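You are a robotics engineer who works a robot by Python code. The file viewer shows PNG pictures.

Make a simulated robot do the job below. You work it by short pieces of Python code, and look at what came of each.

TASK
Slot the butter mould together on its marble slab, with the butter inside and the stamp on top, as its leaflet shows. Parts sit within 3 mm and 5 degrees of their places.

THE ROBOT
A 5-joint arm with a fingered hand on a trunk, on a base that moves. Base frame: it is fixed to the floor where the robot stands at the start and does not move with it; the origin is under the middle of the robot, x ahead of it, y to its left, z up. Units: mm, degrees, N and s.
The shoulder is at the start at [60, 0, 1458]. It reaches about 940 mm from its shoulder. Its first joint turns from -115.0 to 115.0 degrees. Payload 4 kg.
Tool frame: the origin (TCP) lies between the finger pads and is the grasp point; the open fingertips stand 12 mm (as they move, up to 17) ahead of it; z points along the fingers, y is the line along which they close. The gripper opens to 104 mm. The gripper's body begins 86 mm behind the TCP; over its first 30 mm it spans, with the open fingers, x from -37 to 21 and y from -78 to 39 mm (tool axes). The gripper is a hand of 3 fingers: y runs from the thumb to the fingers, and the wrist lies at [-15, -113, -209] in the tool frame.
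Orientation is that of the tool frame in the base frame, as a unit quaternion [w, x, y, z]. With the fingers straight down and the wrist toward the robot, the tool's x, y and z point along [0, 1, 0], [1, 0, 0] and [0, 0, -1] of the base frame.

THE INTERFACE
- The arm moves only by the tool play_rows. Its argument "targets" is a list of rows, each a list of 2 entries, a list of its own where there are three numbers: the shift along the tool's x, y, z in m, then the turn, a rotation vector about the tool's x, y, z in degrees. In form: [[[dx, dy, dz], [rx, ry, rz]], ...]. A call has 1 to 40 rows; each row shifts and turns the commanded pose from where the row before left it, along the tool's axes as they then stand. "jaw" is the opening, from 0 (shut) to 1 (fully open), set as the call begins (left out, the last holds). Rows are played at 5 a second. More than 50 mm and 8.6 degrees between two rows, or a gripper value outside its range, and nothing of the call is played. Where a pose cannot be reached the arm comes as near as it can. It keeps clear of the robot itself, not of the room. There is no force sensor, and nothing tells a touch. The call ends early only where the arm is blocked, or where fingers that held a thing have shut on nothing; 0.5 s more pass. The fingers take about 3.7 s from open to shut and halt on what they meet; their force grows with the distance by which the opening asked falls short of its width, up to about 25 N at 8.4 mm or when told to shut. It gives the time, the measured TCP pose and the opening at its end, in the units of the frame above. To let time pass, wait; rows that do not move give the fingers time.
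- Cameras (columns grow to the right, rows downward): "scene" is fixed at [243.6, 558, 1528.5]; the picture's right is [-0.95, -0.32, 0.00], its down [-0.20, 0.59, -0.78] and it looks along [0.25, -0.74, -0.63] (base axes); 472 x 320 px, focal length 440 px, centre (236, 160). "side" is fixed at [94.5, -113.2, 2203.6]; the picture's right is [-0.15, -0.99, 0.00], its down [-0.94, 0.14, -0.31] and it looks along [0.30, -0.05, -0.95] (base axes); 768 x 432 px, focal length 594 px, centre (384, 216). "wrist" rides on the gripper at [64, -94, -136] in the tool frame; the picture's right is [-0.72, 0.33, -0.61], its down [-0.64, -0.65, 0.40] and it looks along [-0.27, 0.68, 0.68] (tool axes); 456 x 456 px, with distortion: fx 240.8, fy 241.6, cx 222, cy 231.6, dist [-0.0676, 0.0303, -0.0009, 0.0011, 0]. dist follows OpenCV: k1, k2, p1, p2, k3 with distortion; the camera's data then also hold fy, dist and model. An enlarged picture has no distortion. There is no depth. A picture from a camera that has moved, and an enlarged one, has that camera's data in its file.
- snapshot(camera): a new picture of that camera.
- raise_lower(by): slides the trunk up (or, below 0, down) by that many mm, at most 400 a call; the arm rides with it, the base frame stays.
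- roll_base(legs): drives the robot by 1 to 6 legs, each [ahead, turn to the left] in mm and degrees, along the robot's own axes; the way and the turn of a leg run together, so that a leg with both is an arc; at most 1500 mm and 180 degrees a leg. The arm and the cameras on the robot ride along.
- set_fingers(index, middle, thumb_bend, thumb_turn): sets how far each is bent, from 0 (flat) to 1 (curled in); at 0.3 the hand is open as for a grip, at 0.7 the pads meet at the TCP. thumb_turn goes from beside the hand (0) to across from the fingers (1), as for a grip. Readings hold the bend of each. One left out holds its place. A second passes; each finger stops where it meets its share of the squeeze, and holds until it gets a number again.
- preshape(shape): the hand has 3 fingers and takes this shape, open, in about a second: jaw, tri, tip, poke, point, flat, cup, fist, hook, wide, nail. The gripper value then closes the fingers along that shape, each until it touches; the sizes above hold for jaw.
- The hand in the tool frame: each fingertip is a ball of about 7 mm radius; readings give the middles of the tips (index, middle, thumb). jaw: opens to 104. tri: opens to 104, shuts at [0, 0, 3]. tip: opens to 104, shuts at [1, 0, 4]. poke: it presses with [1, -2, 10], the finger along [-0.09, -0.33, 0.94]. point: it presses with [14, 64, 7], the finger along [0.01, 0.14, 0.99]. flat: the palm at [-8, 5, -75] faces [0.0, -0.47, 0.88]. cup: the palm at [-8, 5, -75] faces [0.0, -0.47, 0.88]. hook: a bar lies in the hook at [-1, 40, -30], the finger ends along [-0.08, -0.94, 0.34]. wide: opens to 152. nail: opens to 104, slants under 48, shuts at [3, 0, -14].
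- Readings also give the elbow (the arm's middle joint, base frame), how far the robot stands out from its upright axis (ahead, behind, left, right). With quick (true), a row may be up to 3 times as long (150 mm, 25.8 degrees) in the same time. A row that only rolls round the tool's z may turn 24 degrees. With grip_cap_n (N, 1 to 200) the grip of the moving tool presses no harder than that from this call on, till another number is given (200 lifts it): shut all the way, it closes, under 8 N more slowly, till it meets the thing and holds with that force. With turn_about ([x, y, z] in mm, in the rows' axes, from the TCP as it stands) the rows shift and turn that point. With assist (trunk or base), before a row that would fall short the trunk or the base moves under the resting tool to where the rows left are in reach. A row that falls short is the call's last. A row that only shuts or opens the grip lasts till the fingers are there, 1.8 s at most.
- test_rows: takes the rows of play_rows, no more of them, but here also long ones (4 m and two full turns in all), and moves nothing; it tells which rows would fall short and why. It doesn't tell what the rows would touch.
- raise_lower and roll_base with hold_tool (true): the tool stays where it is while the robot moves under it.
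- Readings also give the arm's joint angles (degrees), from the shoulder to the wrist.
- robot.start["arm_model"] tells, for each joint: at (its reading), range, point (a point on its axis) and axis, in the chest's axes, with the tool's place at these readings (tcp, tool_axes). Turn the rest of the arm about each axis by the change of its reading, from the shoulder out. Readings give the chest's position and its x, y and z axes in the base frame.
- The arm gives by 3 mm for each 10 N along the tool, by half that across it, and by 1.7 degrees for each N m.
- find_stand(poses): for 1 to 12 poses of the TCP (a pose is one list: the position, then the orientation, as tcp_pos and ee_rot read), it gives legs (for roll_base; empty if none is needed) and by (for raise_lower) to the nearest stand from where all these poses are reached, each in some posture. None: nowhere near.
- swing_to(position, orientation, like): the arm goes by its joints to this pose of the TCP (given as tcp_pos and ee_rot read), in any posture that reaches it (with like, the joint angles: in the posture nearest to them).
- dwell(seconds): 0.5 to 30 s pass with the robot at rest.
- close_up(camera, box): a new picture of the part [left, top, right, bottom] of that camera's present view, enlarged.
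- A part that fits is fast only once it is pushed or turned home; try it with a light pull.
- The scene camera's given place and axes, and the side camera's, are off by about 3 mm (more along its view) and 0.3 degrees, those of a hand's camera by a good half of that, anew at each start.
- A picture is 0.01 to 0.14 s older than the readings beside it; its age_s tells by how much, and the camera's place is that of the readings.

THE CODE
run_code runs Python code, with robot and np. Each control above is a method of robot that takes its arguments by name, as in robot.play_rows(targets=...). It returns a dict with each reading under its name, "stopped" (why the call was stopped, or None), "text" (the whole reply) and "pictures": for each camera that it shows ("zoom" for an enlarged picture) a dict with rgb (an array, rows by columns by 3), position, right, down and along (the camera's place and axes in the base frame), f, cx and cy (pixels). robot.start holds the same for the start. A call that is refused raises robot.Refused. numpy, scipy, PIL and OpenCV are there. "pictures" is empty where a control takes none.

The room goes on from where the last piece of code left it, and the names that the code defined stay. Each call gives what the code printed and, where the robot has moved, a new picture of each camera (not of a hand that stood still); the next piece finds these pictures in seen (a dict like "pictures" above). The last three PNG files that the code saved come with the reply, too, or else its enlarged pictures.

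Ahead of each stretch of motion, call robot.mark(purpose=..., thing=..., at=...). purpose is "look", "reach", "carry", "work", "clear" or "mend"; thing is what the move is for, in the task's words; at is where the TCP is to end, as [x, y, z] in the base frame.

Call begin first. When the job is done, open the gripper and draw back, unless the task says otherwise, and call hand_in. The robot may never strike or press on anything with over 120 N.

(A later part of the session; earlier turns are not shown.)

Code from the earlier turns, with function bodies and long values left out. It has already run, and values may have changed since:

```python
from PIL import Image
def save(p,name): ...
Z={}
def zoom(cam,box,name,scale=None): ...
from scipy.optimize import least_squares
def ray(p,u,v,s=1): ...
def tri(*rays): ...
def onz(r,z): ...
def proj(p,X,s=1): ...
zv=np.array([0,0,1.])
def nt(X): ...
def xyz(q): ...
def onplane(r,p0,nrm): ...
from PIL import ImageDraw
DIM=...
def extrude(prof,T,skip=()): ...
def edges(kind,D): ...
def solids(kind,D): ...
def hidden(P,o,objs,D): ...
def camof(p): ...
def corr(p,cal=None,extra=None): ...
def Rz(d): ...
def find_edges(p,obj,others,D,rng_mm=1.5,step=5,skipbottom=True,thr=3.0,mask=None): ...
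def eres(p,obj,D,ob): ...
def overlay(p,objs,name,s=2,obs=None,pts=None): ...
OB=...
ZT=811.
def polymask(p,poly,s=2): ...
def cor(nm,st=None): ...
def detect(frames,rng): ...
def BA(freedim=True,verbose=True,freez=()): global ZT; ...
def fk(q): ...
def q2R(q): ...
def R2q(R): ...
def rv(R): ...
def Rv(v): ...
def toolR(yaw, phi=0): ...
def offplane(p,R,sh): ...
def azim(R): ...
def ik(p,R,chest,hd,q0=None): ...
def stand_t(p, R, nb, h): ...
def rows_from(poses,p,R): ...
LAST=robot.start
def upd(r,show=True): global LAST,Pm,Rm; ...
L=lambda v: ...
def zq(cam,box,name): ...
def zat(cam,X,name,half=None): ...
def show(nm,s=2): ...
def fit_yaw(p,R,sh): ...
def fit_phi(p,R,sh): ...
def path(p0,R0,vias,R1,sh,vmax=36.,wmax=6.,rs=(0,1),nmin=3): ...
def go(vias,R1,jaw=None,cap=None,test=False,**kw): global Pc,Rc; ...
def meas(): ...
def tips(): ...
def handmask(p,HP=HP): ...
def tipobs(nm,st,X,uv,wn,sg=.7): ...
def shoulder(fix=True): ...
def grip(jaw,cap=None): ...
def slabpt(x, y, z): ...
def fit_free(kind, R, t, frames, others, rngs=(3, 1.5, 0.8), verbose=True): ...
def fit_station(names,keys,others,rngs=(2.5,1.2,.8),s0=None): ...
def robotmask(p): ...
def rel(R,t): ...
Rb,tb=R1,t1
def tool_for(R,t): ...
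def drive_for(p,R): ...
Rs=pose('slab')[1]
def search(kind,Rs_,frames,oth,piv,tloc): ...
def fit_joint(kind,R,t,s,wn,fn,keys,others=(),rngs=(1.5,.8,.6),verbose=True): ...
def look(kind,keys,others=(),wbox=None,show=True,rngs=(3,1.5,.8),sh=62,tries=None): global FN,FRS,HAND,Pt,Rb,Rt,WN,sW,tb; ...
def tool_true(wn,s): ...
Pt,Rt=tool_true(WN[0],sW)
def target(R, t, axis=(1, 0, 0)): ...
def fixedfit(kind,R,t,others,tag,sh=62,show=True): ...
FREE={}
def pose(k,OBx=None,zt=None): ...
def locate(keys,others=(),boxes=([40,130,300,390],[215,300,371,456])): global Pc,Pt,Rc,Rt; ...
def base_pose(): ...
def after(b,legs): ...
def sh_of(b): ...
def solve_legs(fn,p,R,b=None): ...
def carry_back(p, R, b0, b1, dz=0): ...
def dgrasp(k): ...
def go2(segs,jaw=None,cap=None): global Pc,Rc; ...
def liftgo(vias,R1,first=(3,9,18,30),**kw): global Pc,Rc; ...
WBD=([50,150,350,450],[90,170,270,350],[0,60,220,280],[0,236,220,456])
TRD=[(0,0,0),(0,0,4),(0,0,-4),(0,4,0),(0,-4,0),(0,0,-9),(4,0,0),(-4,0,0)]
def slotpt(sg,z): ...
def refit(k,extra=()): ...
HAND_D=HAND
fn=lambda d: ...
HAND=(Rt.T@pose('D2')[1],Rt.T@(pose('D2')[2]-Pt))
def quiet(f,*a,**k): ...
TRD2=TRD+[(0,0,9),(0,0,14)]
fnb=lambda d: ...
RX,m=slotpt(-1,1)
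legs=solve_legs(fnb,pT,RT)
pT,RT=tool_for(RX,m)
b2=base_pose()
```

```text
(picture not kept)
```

```python
YAW0=90
RX,m=slotpt(-1,58);print(rel(RX,m)[0],rv(rel(RX,m)[1]))
Pc,Rc=Pt.copy(),Rt.copy()
pT,RT=target(RX,m)
go([xyz([500,-160,966]),pT+[0,0,34],pT],RT,vmax=30,wmax=3.5)
upd(robot.dwell(seconds=0.5),False)
KD=(['slab','LF','LN','DL'],['butter','stamp'])
look('dark',*KD,wbox=WBD,tries=TRD)
```

```text
[  0.22 -54.33  58.  ] [ 0.    0.   89.83]
left-over turn -0.81
clock 113.2 stopped None | tcp nt [477.44  -6.34 929.5 ] grip 2.3 q [39.7, 65.9, 0.0, 83.6, 0.0, -24.9, -48.2] base [   7.66 -604.29] 89.6 chest [   6.99 -601.46 1274.8 ] tips [[5.6, 5.7, 5.6], [-11.1, 7.5, 3.6], [0.0, -13.7, 3.6]]
{"joints allow a turn about the tool's z of": [0.0, 0.0]}
14 rows; measured-commanded [-0.31 -0.84 -1.54] [-0.15  0.12 -0.  ]
score 244
joint [ 0.72 -0.15  0.45  0.02 -0.01  0.06] w39_0:None:120:0.15 w39_0:slab:60:0.16 w39_0:LF:68:0.24 w39_0:LN:111:0.20 w39_0:DL:26:0.37 w39_1:None:192:0.25 w39_1:slab:30:0.17 w39_1:LF:117:0.26 w39_1:LN:122:0.20 w39_1:DL:18:0.42 w39_2:None:114:0.21 w39_2:slab:60:0.17 w39_2:LF:8:0.32 w39_2:LN:142:0.23 w39_2:DL:71:0.23 w39_3:None:83:0.25 w39_3:slab:49:0.22 w39_3:LF:88:0.18 w39_3:LN:85:0.29 s39:None:102:0.17 t39:None:52:0.23
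ALL   [  1.1  -53.43  57.41] [-0.31 -1.84 -1.39]
wrist [  1.16 -53.38  57.34] [-0.33 -1.82 -1.4 ]
fixed [  1.13 -53.48  57.39] [-0.36 -1.95 -1.42]
in-hand change [-0.48  0.17  0.4 ] [ 0.91 -1.3   0.77]
at 114 s; pictures: scene, wrist, side, o_a.png, o_b.png, o_c.png
```

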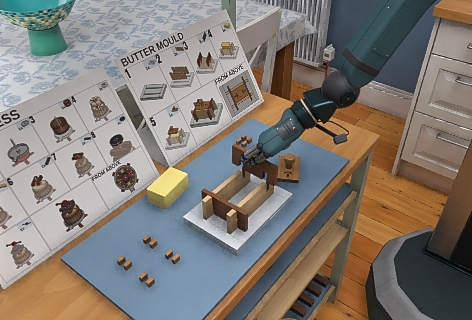

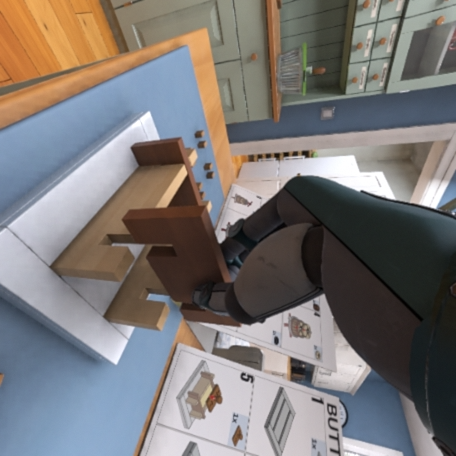

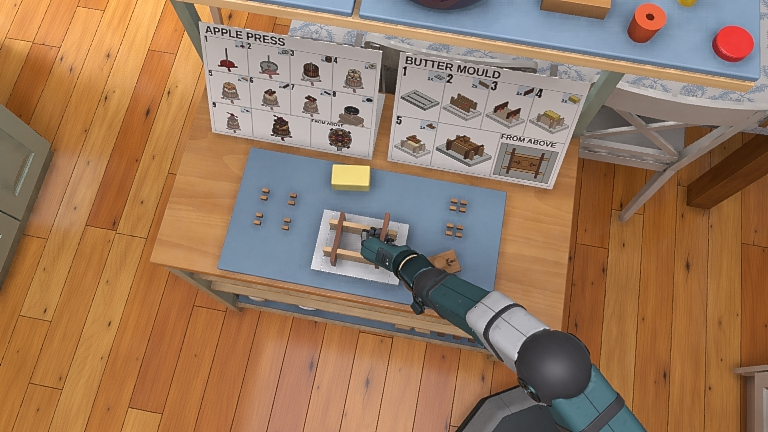

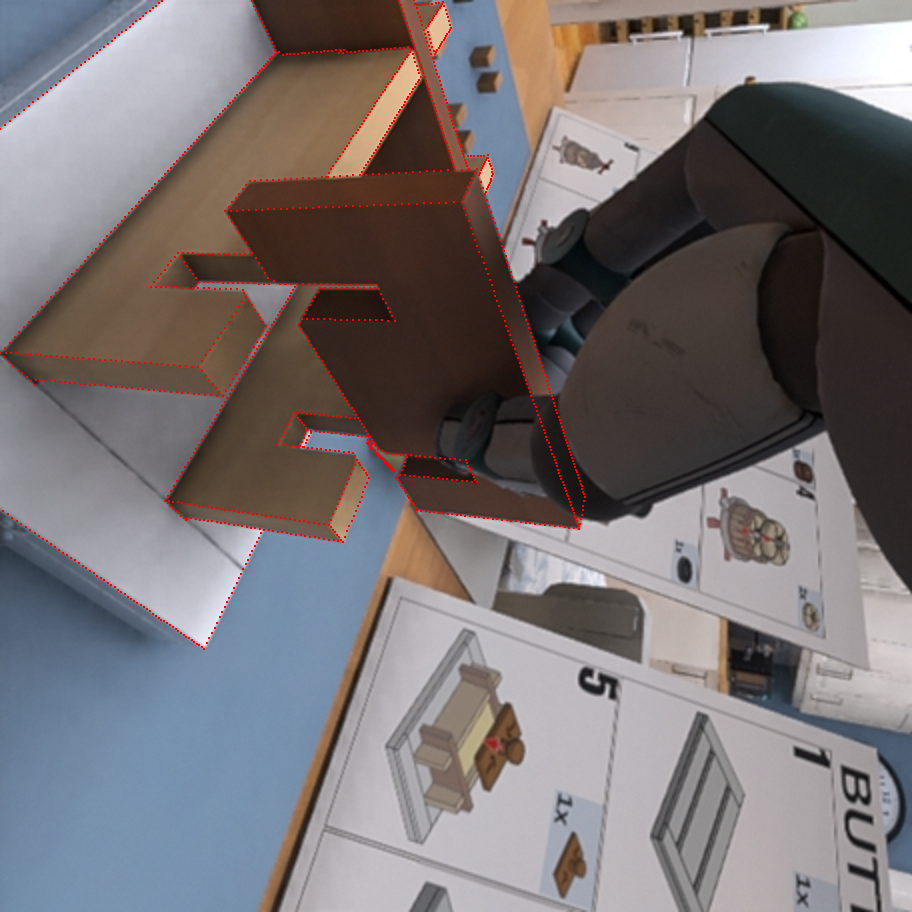

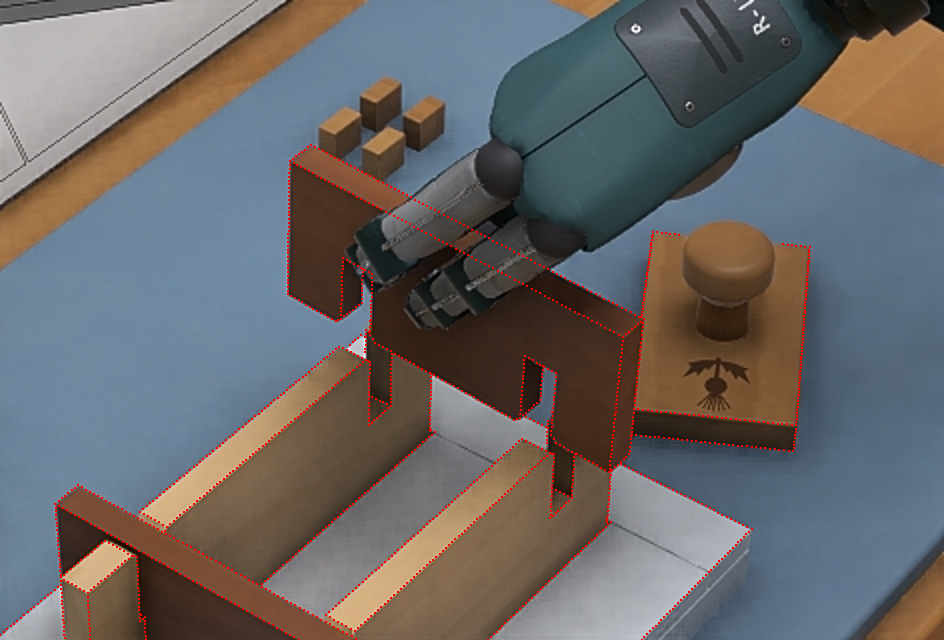

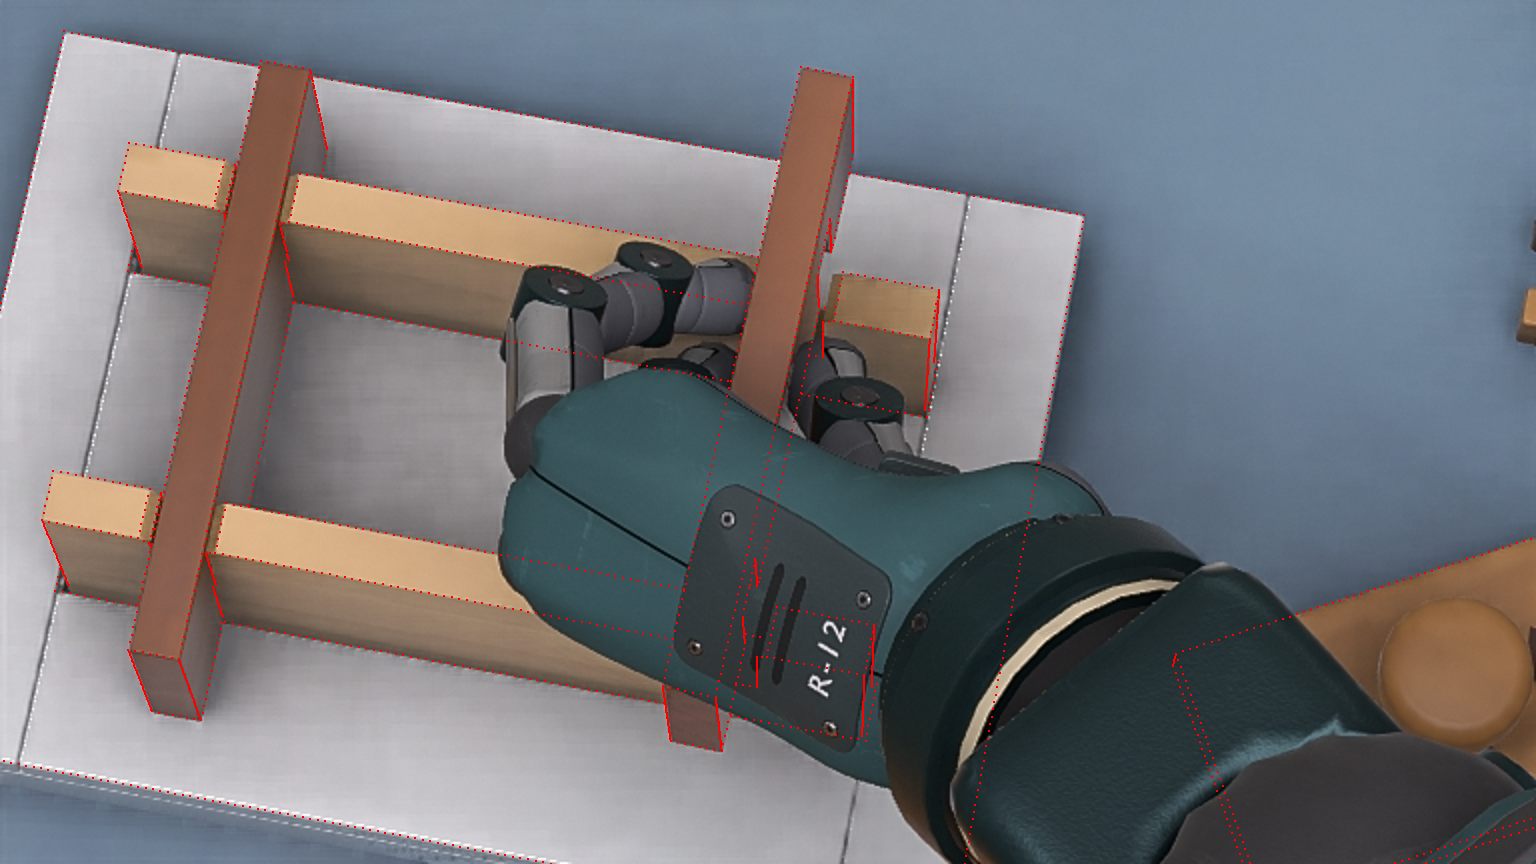

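```python
Pc,Rc=Pt.copy(),Rt.copy()
RX,m=slotpt(-1,30);pT,RT=target(RX@Rz(-.8),m+Rs@[.5,0,0])
go([pT+[0,0,26],pT+[0,0,21],pT],RT,vmax=5,rs=(0,.3))
look('dark',*KD,wbox=WBD,tries=TRD[:3],show=False)
overlay(FRS[-2][0],[pose(k) for k in KD[0]]+[('dark',Rb,tb)],'o_b')
```

```text
left-over turn -2.8
clock 115.3 stopped None | tcp nt [476.1   -7.97 902.6 ] grip 2.0 q [39.6, 69.8, 0.0, 81.8, 0.0, -27.7, -49.0] base [   7.66 -604.29] 89.6 chest [   6.89 -601.49 1274.8 ] tips [[5.6, 5.7, 5.6], [-11.1, 7.5, 3.6], [0.0, -13.7, 3.6]]
{"joints allow a turn about the tool's z of": [0.0, 0.0]}
7 rows; measured-commanded [-0.92 -2.19 -0.51] [-0.2   0.14  0.24]
score 187
joint [ 1.4  -0.41  2.   -0.11  0.12  0.04] w40_0:None:97:0.21 w40_0:slab:62:0.13 w40_0:LF:56:0.18 w40_0:LN:100:0.30 w40_0:DL:36:0.27 w40_1:None:142:0.32 w40_1:slab:32:0.06 w40_1:LF:96:0.25 w40_1:LN:113:0.46 w40_1:DL:22:0.29 w40_2:None:93:0.30 w40_2:slab:57:0.16 w40_2:LF:2:0.14 w40_2:LN:106:0.31 w40_2:DL:60:0.22 w40_3:None:47:0.29 w40_3:slab:46:0.28 w40_3:LF:73:0.20 w40_3:LN:78:0.37 s40:None:81:0.18 t40:None:46:0.39
ALL   [  1.05 -54.39  30.88] [-0.19 -2.92 -0.88]
wrist [  1.16 -54.3   30.73] [-0.18 -2.91 -0.92]
fixed [  1.03 -54.4   31.2 ] [-0.29 -2.72 -0.81]
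in-hand change [-0.14  0.01  0.02] [-0.04 -0.06 -0.09]
at 115 s; pictures: scene, wrist, side, o_b.png
```

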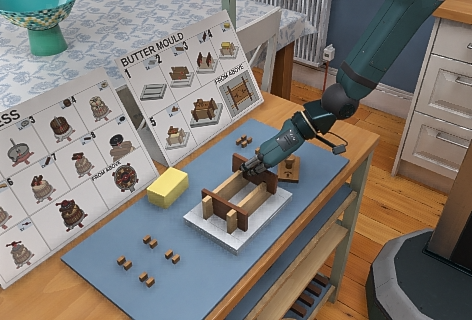

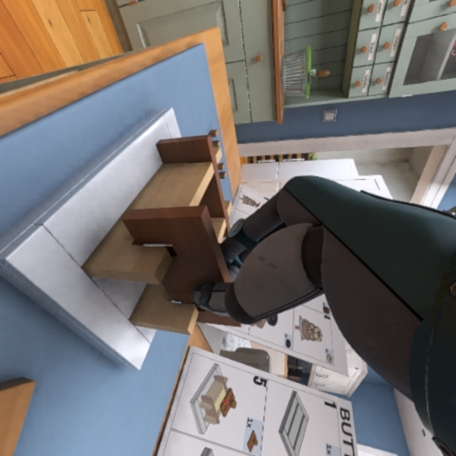

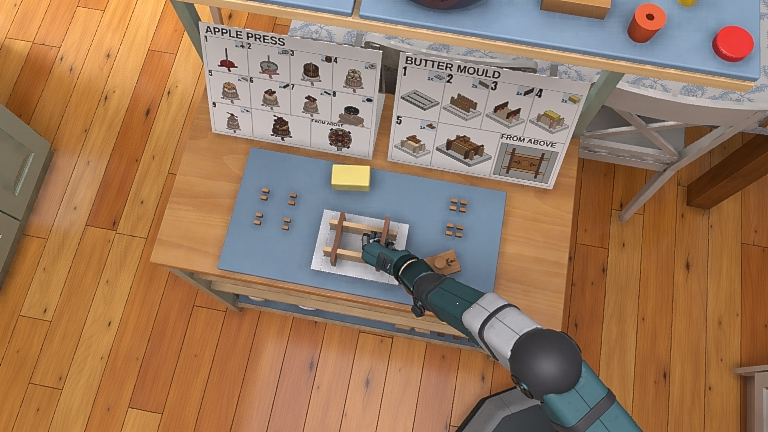

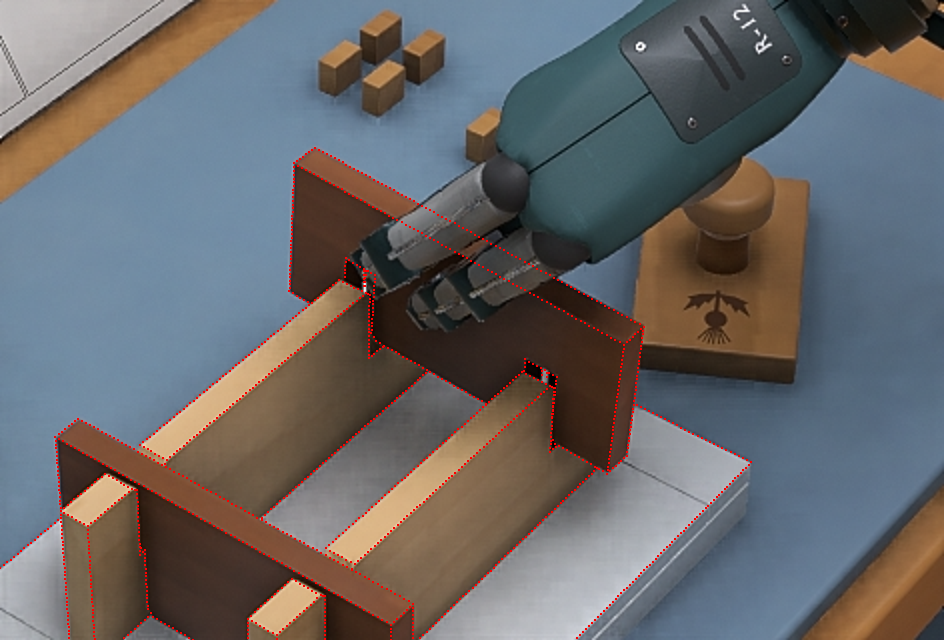

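```python
Pc,Rc=Pt.copy(),Rt.copy();pe=Pc+[0,0,-29.5]+Rs@[.3,0,0]
for q,r in [((-11,7.5,3.6),7),((-18.5,21,5),0),((-18.5,29,-3),0),((-18.5,34,2),0),((-18.5,42,-6),0),((15.5,33,-29),0),((12,-22,-12),0)]:print(q,r,rel(Rc,pe+Rc@np.array(q))[0])
go([Pc+[0,0,-19]+Rs@[-.2,0,0]],Rc,vmax=2.8)
look('dark',*KD,wbox=WBD,tries=TRD[:3],show=False)
overlay(FRS[-2][0],[pose(k) for k in KD[0]]+[('dark',Rb,tb)],'o_b');show(FN[1])
```

```text
(-11, 7.5, 3.6) 7 [ 15.89 -44.99  45.49]
(-18.5, 21, 5) 0 [ 23.11 -32.21  50.49]
(-18.5, 29, -3) 0 [ 18.36 -24.69  57.48]
(-18.5, 34, 2) 0 [ 21.73 -19.45  54.14]
(-18.5, 42, -6) 0 [ 16.99 -11.93  61.13]
(15.5, 33, -29) 0 [-24.22 -18.86  56.61]
(12, -22, -12) 0 [-12.95 -72.95  40.08]
clock 117.4 stopped None | tcp nt [478.04  -8.35 885.7 ] grip 2.0 q [39.6, 72.6, 0.0, 79.7, 0.0, -28.4, -49.0] base [   7.66 -604.29] 89.6 chest [   6.95 -601.36 1274.8 ] tips [[5.6, 5.7, 5.6], [-11.1, 7.5, 3.6], [0.0, -13.7, 3.6]]
{"joints allow a turn about the tool's z of": [0.0, 0.0]}
9 rows; measured-commanded [ 1.05 -2.6   0.78] [-0.11  0.05  0.07]
score 150
joint [ 1.16 -2.24  1.28 -0.35  0.05  0.07] w41_0:None:80:0.24 w41_0:slab:63:0.58 w41_0:LF:47:0.14 w41_0:LN:99:0.22 w41_0:DL:29:0.23 w41_1:None:120:0.33 w41_1:slab:39:0.55 w41_1:LF:68:0.21 w41_1:LN:115:0.36 w41_1:DL:16:0.20 w41_2:None:84:0.26 w41_2:slab:46:0.36 w41_2:LN:51:0.30 w41_2:DL:39:0.21 w41_3:None:25:0.67 w41_3:slab:44:0.71 w41_3:LF:55:0.17 w41_3:LN:62:0.28 s41:None:68:0.20 t41:None:36:0.40
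ALL   [  0.43 -54.64  12.11] [-0.06 -3.02 -0.54]
wrist [  0.79 -54.39  11.39] [-0.43 -2.71 -0.71]
fixed [  0.65 -54.97  12.28] [-0.29 -2.98 -0.36]
in-hand change [-0.04  0.13  0.23] [-0.5   0.04 -0.32]
at 117 s; pictures: scene, wrist, side, o_b.png, t41.png
```

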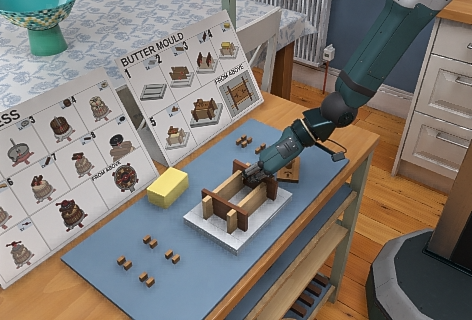

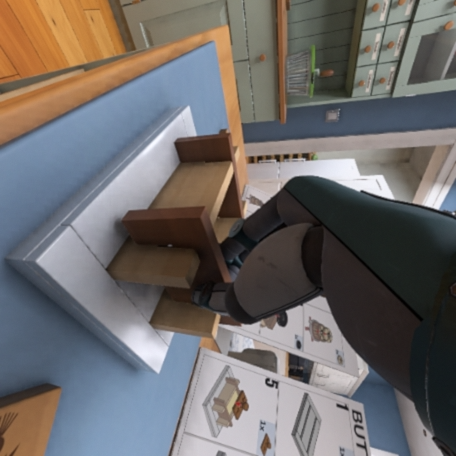

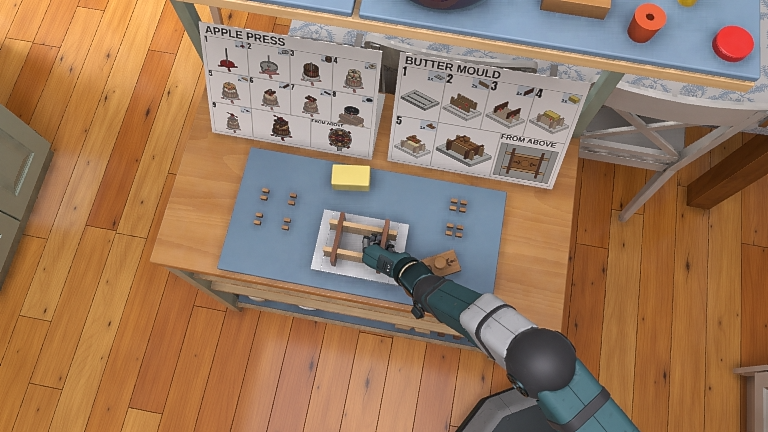

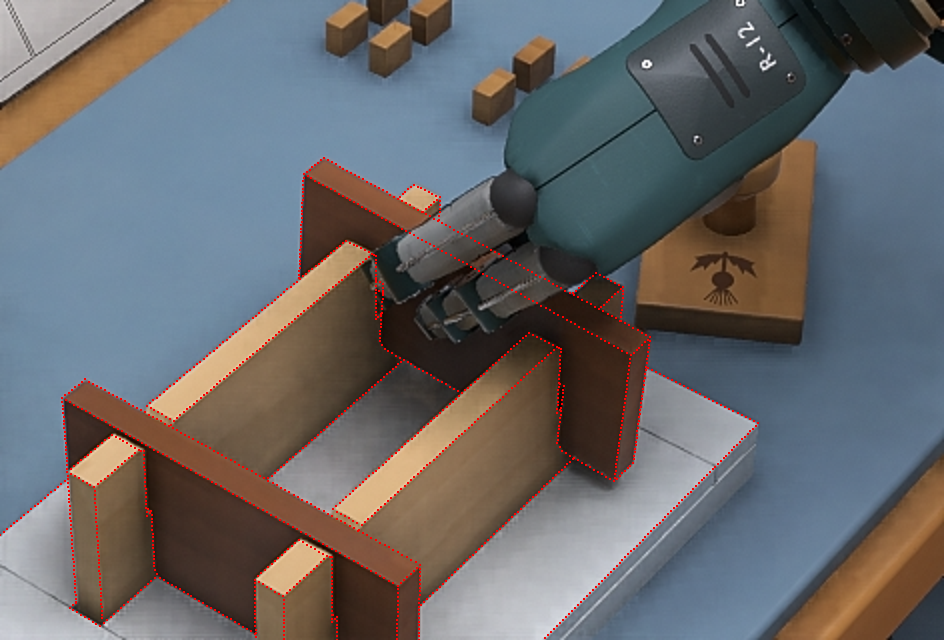

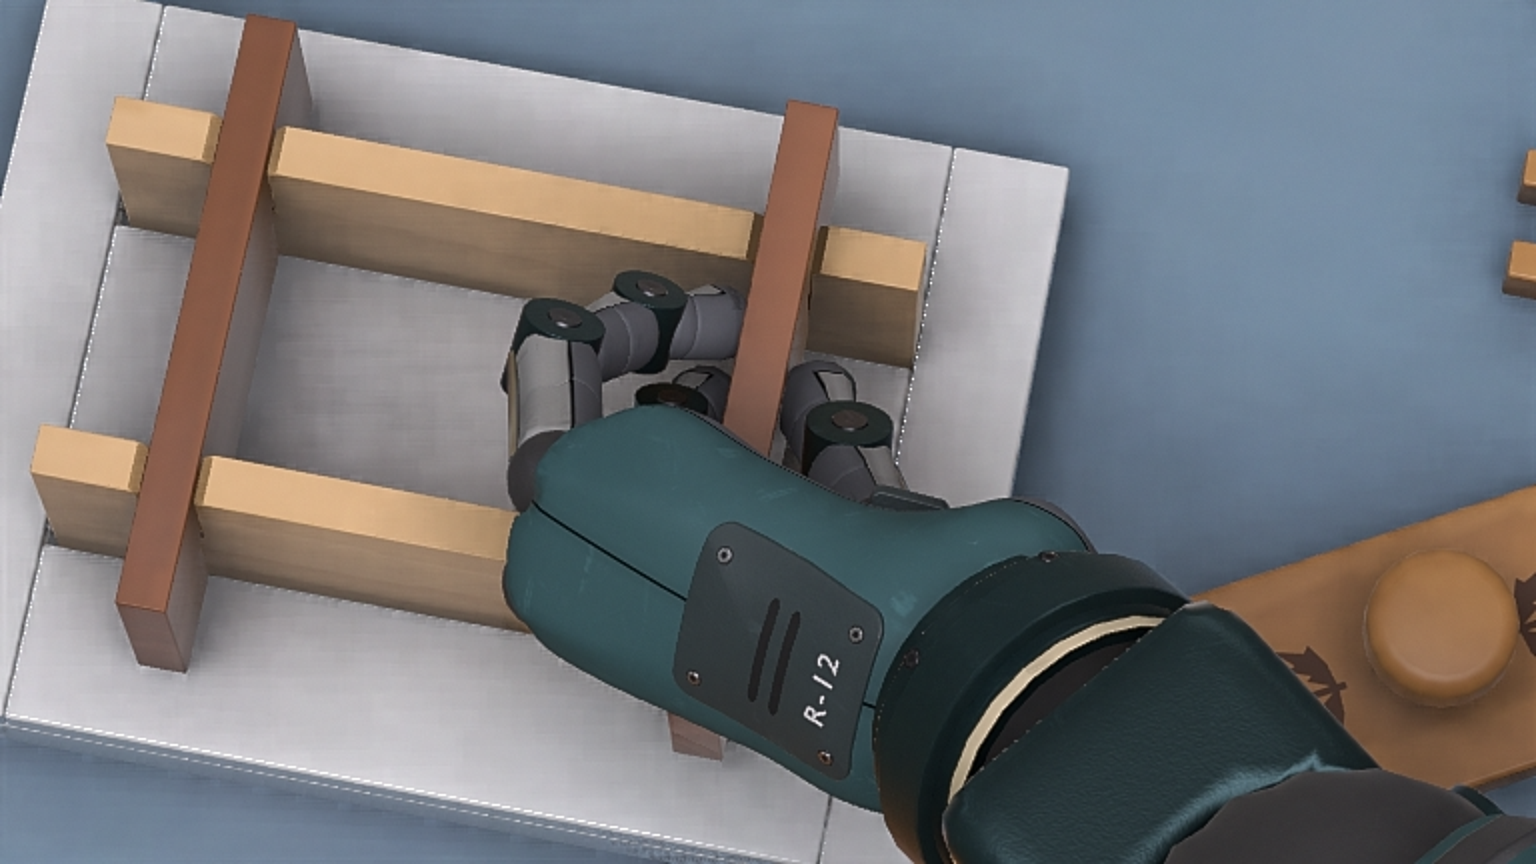

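```python
Pc,Rc=Pt.copy(),Rt.copy()
go([Pc+[0,0,-6]+Rs@[.4,0,0],Pc+[0,0,-11.3]+Rs@[1.4,.1,0]],Rc,vmax=2.4)
look('dark',*KD,wbox=WBD,tries=TRD[:5],show=False)
overlay(FRS[-2][0],[pose(k) for k in KD[0]]+[('dark',Rb,tb)],'o_b')
```

```text
clock 119.2 stopped None | tcp nt [477.45  -7.29 873.5 ] grip 1.3 q [39.7, 74.3, 0.0, 78.4, 0.0, -29.3, -49.0] base [   7.66 -604.29] 89.6 chest [   6.89 -601.49 1274.8 ] tips [[5.6, 5.7, 5.6], [-11.3, 8.7, 3.7], [0.0, -13.7, 3.6]]
{"joints allow a turn about the tool's z of": [0.0, 0.0]}
7 rows; measured-commanded [-0.3  -1.28 -0.49] [ 0.26 -0.21  0.25]
score 143
joint [ 1.74 -1.39  0.76 -0.4  -0.03  0.03] w42_0:None:74:0.21 w42_0:slab:55:0.66 w42_0:LF:44:0.10 w42_0:LN:78:0.28 w42_0:DL:24:0.23 w42_1:None:107:0.28 w42_1:slab:34:0.73 w42_1:LF:59:0.21 w42_1:LN:76:0.25 w42_1:DL:12:0.31 w42_2:None:80:0.20 w42_2:slab:40:0.39 w42_2:LN:27:0.40 w42_2:DL:33:0.28 w42_3:None:25:0.32 w42_3:slab:37:1.04 w42_3:LF:39:0.10 w42_3:LN:38:0.25 s42:None:64:0.25 t42:None:27:0.26
ALL   [  0.14 -55.03   1.36] [-0.69 -0.59 -0.29]
wrist [  0.19 -54.98   1.25] [-0.74 -0.55 -0.3 ]
fixed [  0.6  -55.47   1.46] [-0.93 -0.62  0.04]
in-hand change [ 0.82 -0.74 -1.24] [ 0.67  2.65 -0.73]
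at 119 s; pictures: scene, wrist, side, o_b.png
```

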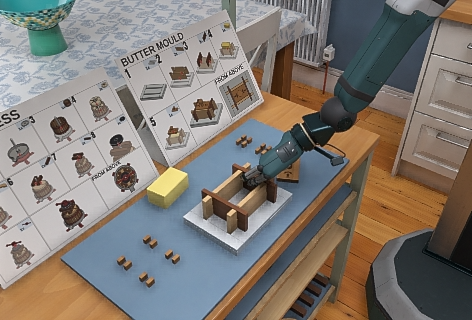

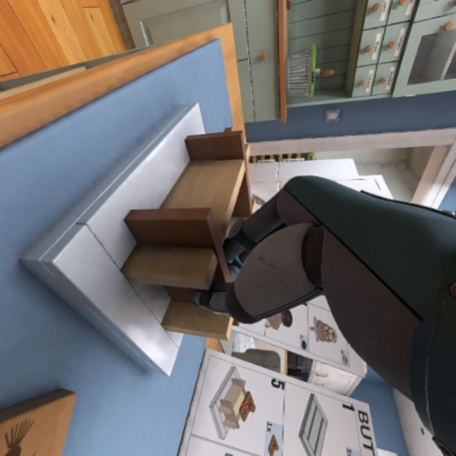

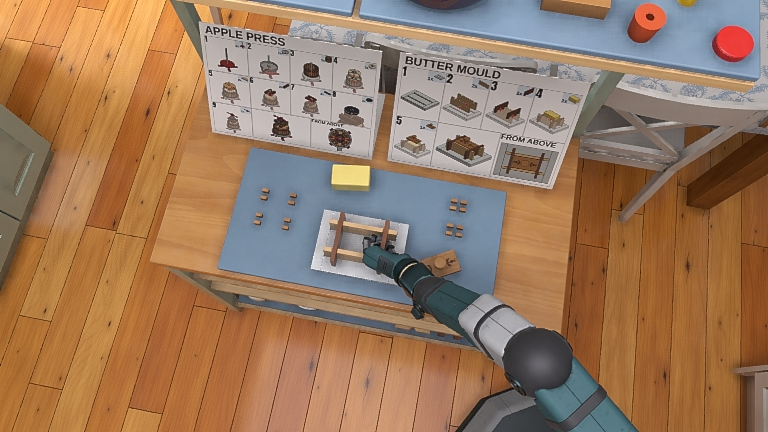

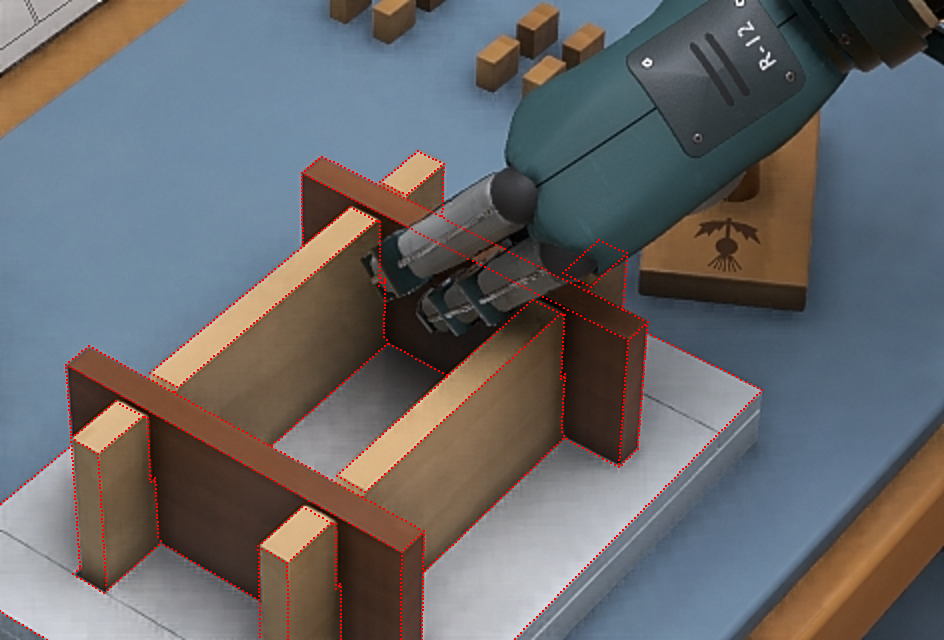

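```python
DRp=(Rb,tb)
# stand from which the butter can be both taken and set in
pb=pose('butter')[2]+[0,0,DIM['bH']-4.5]
def bplan(sh):
    Rg,ph=fit_phi(pb,toolR(OB['butter'][3]),sh);pg=pb+Rg@[1.5,0.8,0]
    H=(Rg.T@pose('butter')[1],Rg.T@(pose('butter')[2]-pg));R=Rs@H[0].T;p=slabpt(.3,-1,30)-R@H[1]
    return pg,Rg,ph,offplane(p,R,sh)
b0=base_pose()
d=least_squares(lambda x:bplan(sh_of(after(b0,[[x[0],0]])))[3],[690.]).x[0];b1=after(b0,[[d,0]]);pg,Rg,ph,_=bplan(sh_of(b1));print(d,b1,ph,nt(pg))
phv,Rh=carry_back(pg+[0,0,70],Rg,b0,b1);print(nt(phv))
Pc,Rc=Pt.copy(),Rt.copy()
robot.mark(purpose='clear',thing='second dark end board',at=L(phv))
grip(0.26)
liftgo([Pc+[0,0,85],xyz([560,-250,955]),phv],fit_yaw(phv,Rh,shoulder())[0],first=(4,12,24),vmax=38,wmax=6,rs=(.1,1))
FREE['DR']=fixedfit('dark',*DRp,['slab','LF','LN','DL'],'DR',show=False);print(rv(rel(*FREE['DR'][1:])[1]@Rz(-90)))
FREE['DL']=fixedfit('dark',*FREE['DL'][1:],['slab','LF','LN','DR'],'DL',show=False)
FREE['LN']=fixedfit('long',*FREE['LN'][1:],['slab','DL','DR','LF'],'LN',show=False)
FREE['LF']=fixedfit('long',*FREE['LF'][1:],['slab','DL','DR','LN'],'LF')
```

```text
672.1076668599783 [10.27 70.61 89.71] -8.167705398060487 [641.33 103.37 849.48]
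[ 637.95 -568.73  919.48]
clock 120.4 stopped None | tcp nt [477.49  -7.38 873.4 ] grip 28.0 q [39.7, 74.3, 0.0, 78.4, 0.0, -29.3, -49.1] base [   7.66 -604.29] 89.6 chest [   6.89 -601.49 1274.8 ] tips [[6.2, 21.0, 3.5], [-11.3, 21.4, 3.4], [-0.2, -21.5, 3.0]]
{"joints allow a turn about the tool's z of": [0.0, 0.0]}
clock 125.4 stopped None | tcp nt [ 641.87 -568.53  917.6 ] grip 28.5 q [92.8, 59.4, 0.0, 90.4, 0.0, -7.0, -13.7] base [   7.66 -604.29] 89.6 chest [   6.89 -601.49 1274.8 ] tips [[6.2, 21.0, 3.5], [-11.3, 21.4, 3.4], [-0.2, -21.5, 3.0]]
{"joints allow a turn about the tool's z of": [0.0, 0.0]}
22 rows; measured-commanded [ 3.92  0.2  -1.88] [-0.25  0.43  0.29]
fit [(87, 0.06), (76, 0.42)]
DR [  0.54 -55.06   0.69] [ 0.03 -0.07 90.06]
[ 0.07 -0.03  0.06]
fit [(86, 0.09), (68, 0.24)]
DL [ 0.1  52.28  0.92] [-0.09  0.13 89.91]
fit [(105, 0.09), (112, 0.17)]
LN [-33.03  -1.32  -7.26] [-0.04 -0.01 -0.01]
fit [(107, 0.09), (123, 0.17)]
LF [34.17 -1.26 -7.28] [-0.01 -0.32 -0.02]
at 125 s; pictures: scene, wrist, side, o_b.png, o_c.png
```

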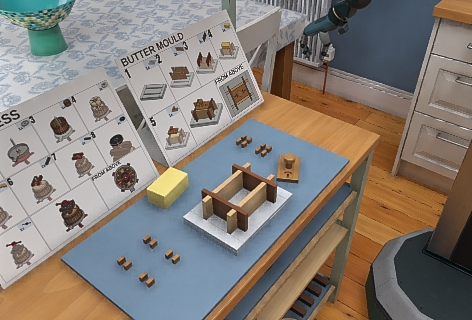

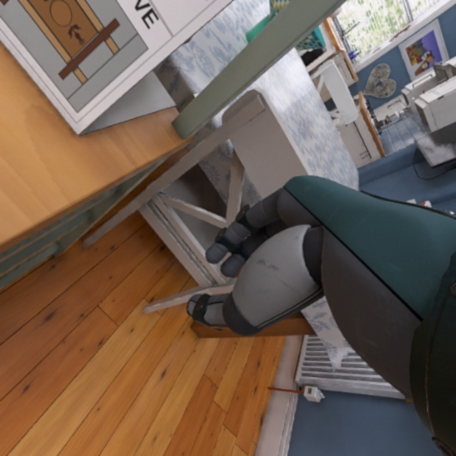

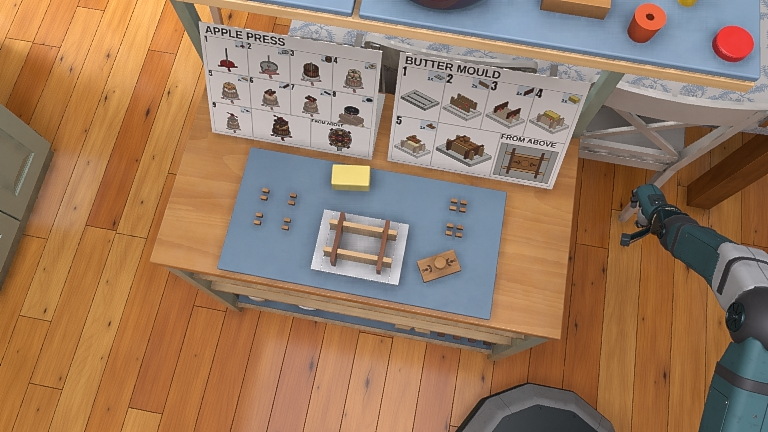

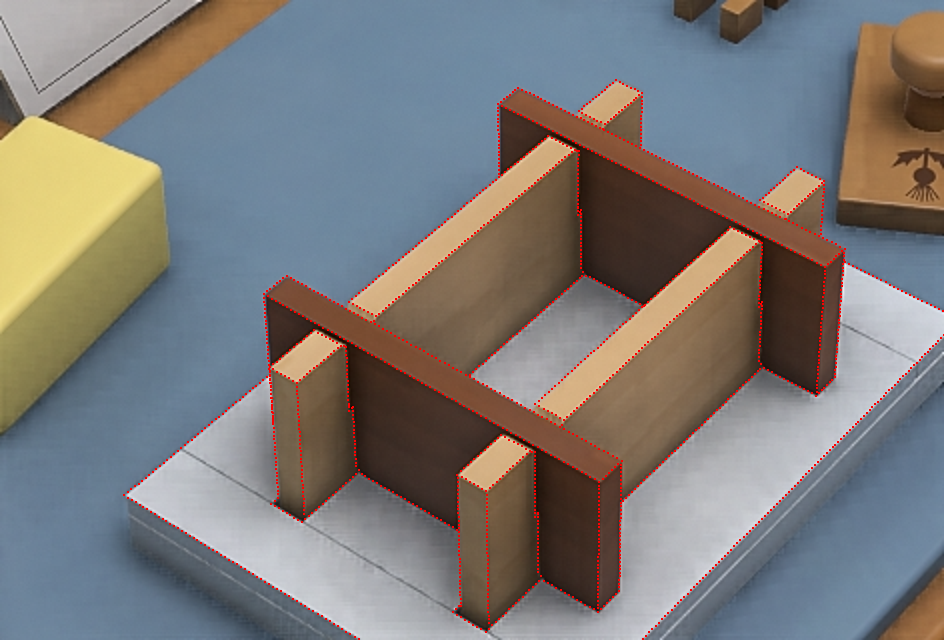

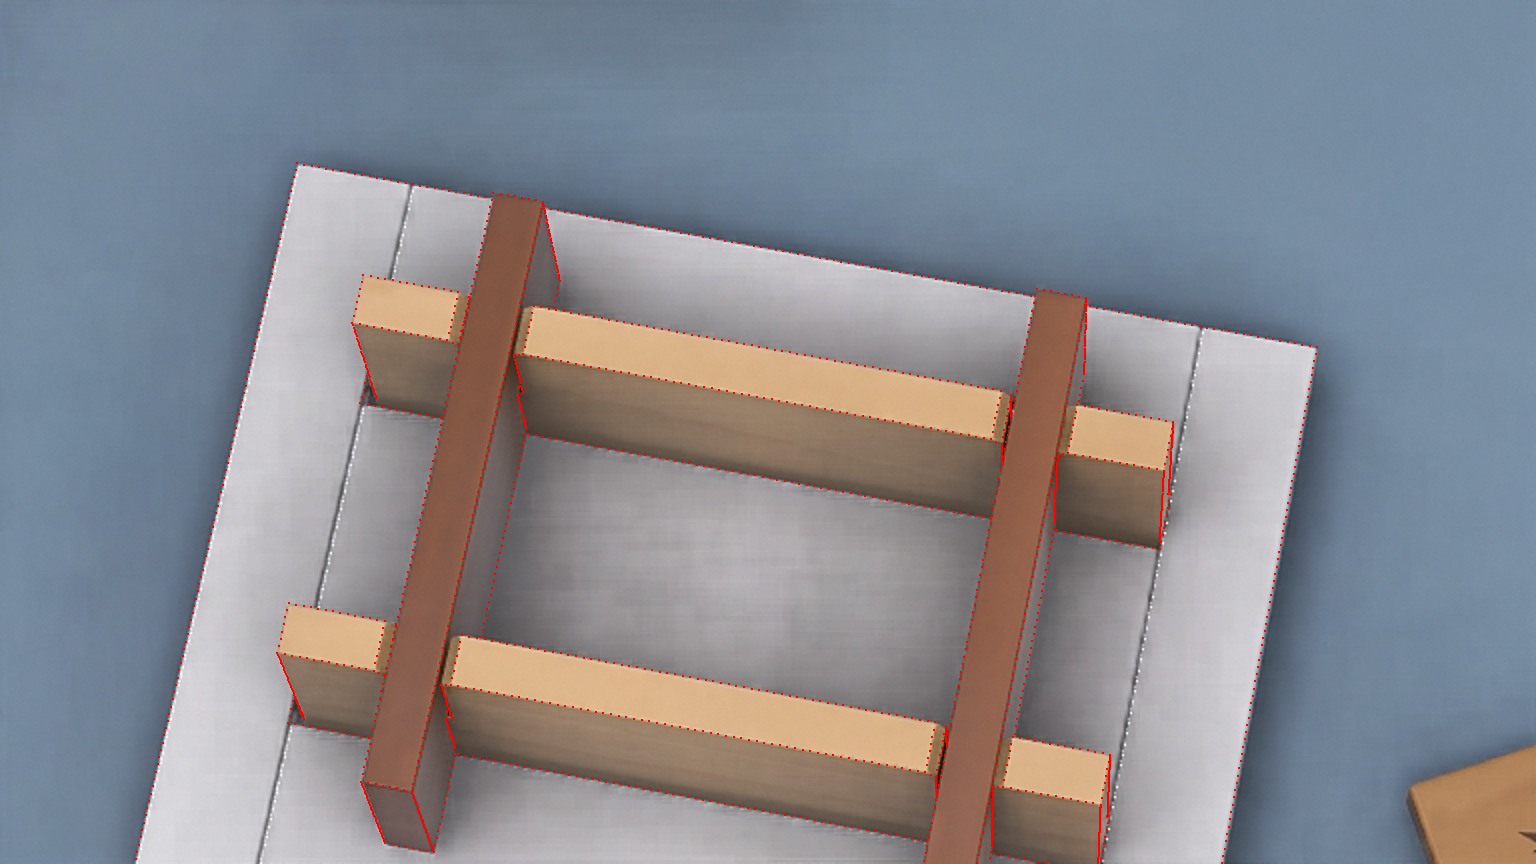

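```python
_edges=edges;_solids=solids;_find=find_edges;_eres=eres;CAMLOC=[None,True]
DIM.update(rL=93.,rW=53.,rH=42.,rr=3.)
def edges(kind,D):
    if kind!='rbox':return _edges(kind,D)
    h=np.array([D['rW'],D['rL'],D['rH']])/2-D['rr'];c=np.array([0,0,D['rH']/2]);E=[]
    for ax in range(3):
        i,j=[k for k in range(3) if k!=ax]
        for si in(-1,1):
            for sj in(-1,1):
                m0=np.zeros(3);m0[i]=si*h[i];m0[j]=sj*h[j];e=np.eye(3)[ax]
                m=np.cross(e,c+m0-CAMLOC[0]);m/=np.linalg.norm(m)
                if m[i]*si+m[j]*sj<0:m=-m
                sil=m[i]*si>0 and m[j]*sj>0;q=c+m0+D['rr']*m;l=h[ax] if(sil or not CAMLOC[1]) else 0
                E.append([q-l*e,q+l*e])
    return np.array(E)
def solids(kind,D):
    if kind!='rbox':return _solids(kind,D)
    k=D['rr']*.45;return [((-D['rW']/2+k,-D['rL']/2+k,k),(D['rW']/2-k,D['rL']/2-k,D['rH']-k))]
def find_edges(p,obj,*a,**k):
    CAMLOC[:]=[(p['position']-obj[2])@obj[1],True];return _find(p,obj,*a,**k)
def eres(p,obj,*a):
    CAMLOC[:]=[(p['position']-obj[2])@obj[1],False];return _eres(p,obj,*a)
_ov=overlay
def overlay(p,objs,*a,**k):
    for o in objs:
        if o[0]=='rbox':CAMLOC[:]=[(p['position']-o[2])@o[1],True]
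    return _ov(p,objs,*a,**k)
zat('scene',pose('butter')[2]+[0,0,20],'sb2');zat('side',pose('butter')[2]+[0,0,20],'tb2')
fr=[cor('sb2'),cor('tb2'),cor('w0_butter',0),corr(Z['w11_0'],extra=np.array([0.12,-0.79,0.15,0,0.14,0.12])),corr(Z['w22_0'],extra=np.array([0.85,0.79,1.05,0.03,0.06,0.01]))]
x=np.r_[OB['butter'][1:4],93,53,42,3]
def bo(x):
    D=dict(DIM);D.update(rL=x[3],rW=x[4],rH=x[5],rr=x[6]);return ('rbox',Rz(x[2]-19.2),xyz([x[0],x[1],ZT-.3])),D
for rng in(2,1,.8):
    o,D=bo(x);obs=[find_edges(p,o,[],D,rng_mm=rng,skipbottom=False) for p in fr]
    def res(x):
        o,D=bo(x);e=np.concatenate([eres(p,o,D,ob) for p,ob in zip(fr,obs)])/.5;return np.sign(e)*np.sqrt(np.log1p(e*e))
    x=least_squares(res,x).x
o,D=bo(x);print(x,[np.median(abs(eres(p,o,D,ob))).round(2) for p,ob in zip(fr,obs)]);DIM.update(D);FREE['butter']=o;OB['butter'][1:4]=x[:3]
overlay(fr[0],[o],'o_a')
# knob profile
_,Rst,tst=pose('stamp')
def rings(p,R,t,prof,name):
    im=Image.fromarray(p['rgb']).resize((p['rgb'].shape[1]*2,p['rgb'].shape[0]*2),Image.BICUBIC);d=ImageDraw.Draw(im);a=np.linspace(0,2*np.pi,60)
    for (r,z),c in zip(prof,['red','lime','cyan','yellow','white']):
        for u,v in proj(p,np.c_[r*np.cos(a),r*np.sin(a),a*0+z]@R.T+t,2):d.rectangle([u-1,v-1,u,v],fill=c)
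    im.save(name+'.png')
p=cor('s_stamp')
for uv in[(400,222),(546,222),(401,208),(545,208),(402,240),(543,243),(422,325),(506,325)]:
    o_,d_=ray(p,*uv,2);X,e=tri((o_,d_),(tst,zv));print(uv,'z',(X-tst)[2].round(1),'r',2*e[0])
rings(p,Rst,tst,[(15,32),(15,38),(12,42),(8.5,11)],'o_b');rings(cor('w0_dark',0),Rst,tst,[(15,32),(15,38),(12,42),(8.5,11)],'o_c')
```

```text
[640.37 101.69   7.42  93.08  53.11  44.21   4.73] [np.float64(0.11), np.float64(0.13), np.float64(0.19), np.float64(0.37), np.float64(0.3)]
(400, 222) z 37.8 r 15.1
(546, 222) z 41.3 r 14.82
(401, 208) z 41.5 r 15.14
(545, 208) z 44.9 r 14.32
(402, 240) z 33.0 r 14.38
(543, 243) z 35.7 r 14.66
(422, 325) z 10.6 r 8.74
(506, 325) z 12.7 r 8.76
at 125 s; pictures: o_a.png, o_b.png, o_c.png
```

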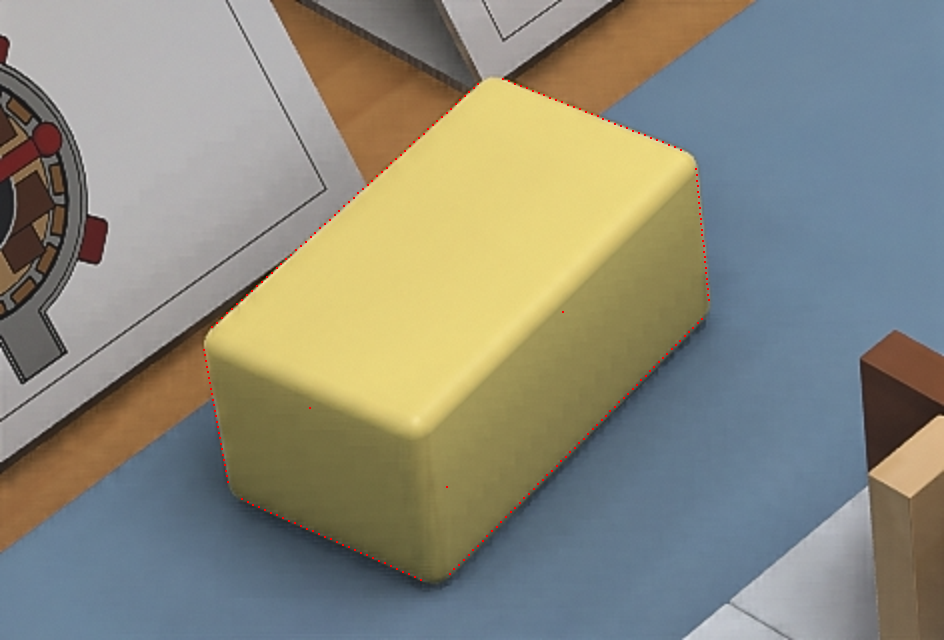

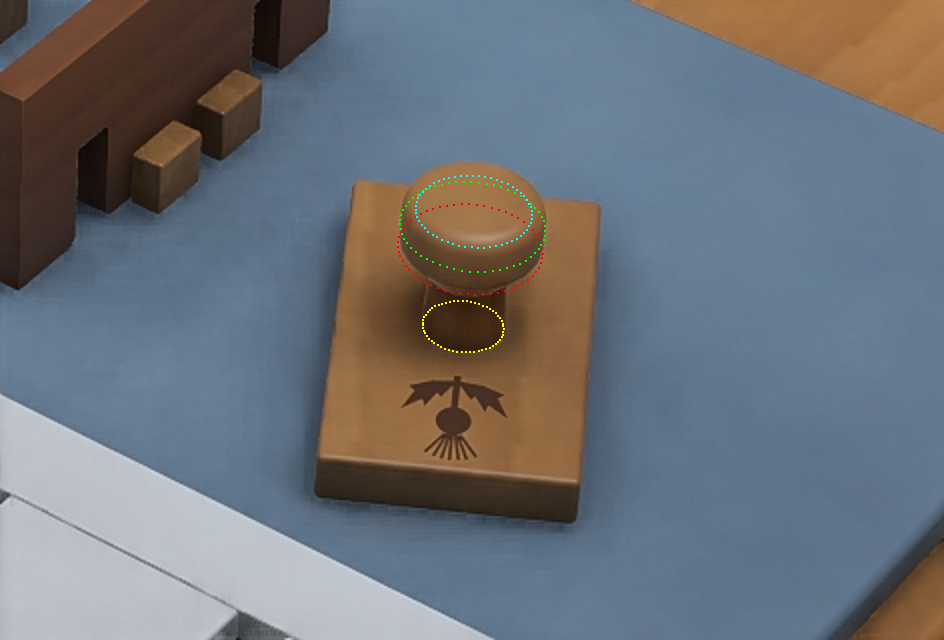

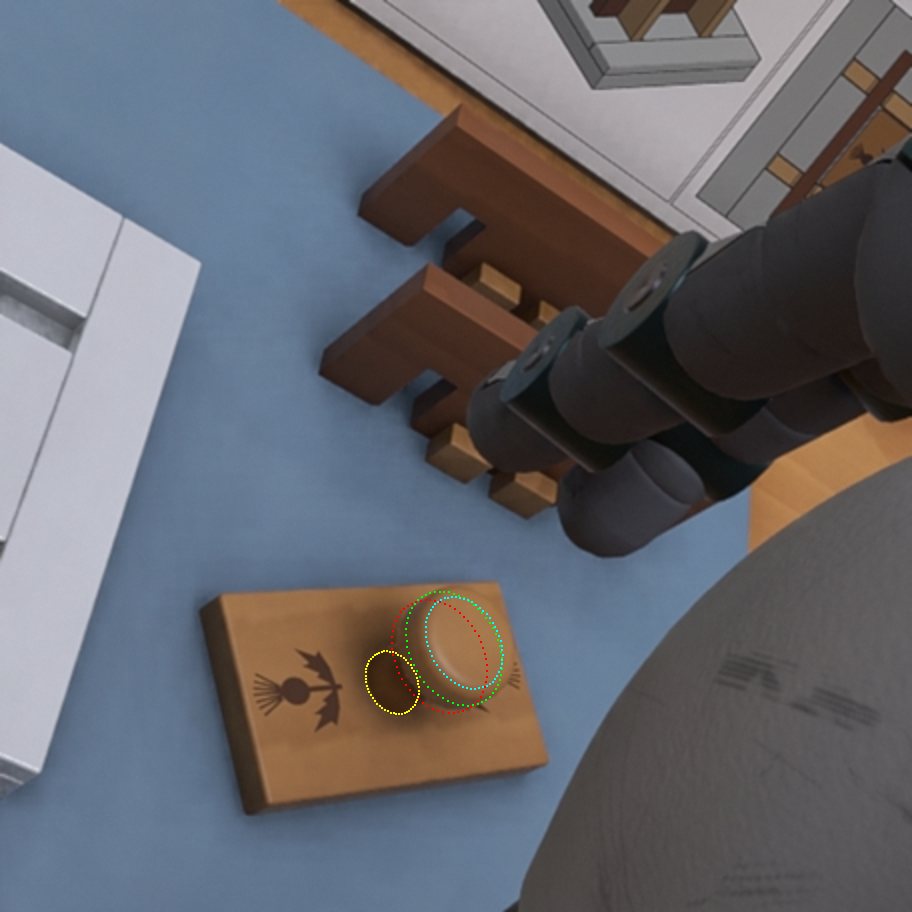

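```python
pb=pose('butter')[2]*[1,1,0]+[0,0,850.]
robot.mark(purpose='reach',thing='butter',at=L(pb))
upd(robot.roll_base(legs=[[675,0]]))
MOULD=['slab','LF','LN','DL','DR']
p=locate(MOULD+['butter'],boxes=([40,130,300,390],[100,256,300,456]))
pg,Rg,ph,e=bplan(shoulder());print(ph,e,nt(pg),nt(Pc))
overlay(p,[pose(k) for k in MOULD+['butter']],'o_a',pts=tips())
```

```text
clock 129.2 stopped None | tcp nt [641.66 113.22 917.6 ] grip 28.5 q [92.8, 59.4, 0.0, 90.4, 0.0, -7.1, -13.8] base [ 4.11 69.09] 90.1 chest [   7.61   74.55 1273.7 ] tips [[6.2, 21.0, 3.5], [-11.3, 21.4, 3.4], [-0.2, -21.5, 3.0]]
station [ 0.06 -0.23  0.04  0.1   0.25  0.17] [('w43_0', 'slab', 2, 0.4), ('w43_0', 'butter', 71, 0.08), ('w43_1', 'slab', 6, 0.5), ('w43_1', 'butter', 73, 0.09)]
true-read [-0.28  0.66 -0.35] [-0.1  -0.34 -0.03]
-8.491105265144277 0.9767301847494965 [640.97 103.26 849.78] [641.38 113.88 917.25]
at 129 s; pictures: scene, wrist, side, o_a.png
```

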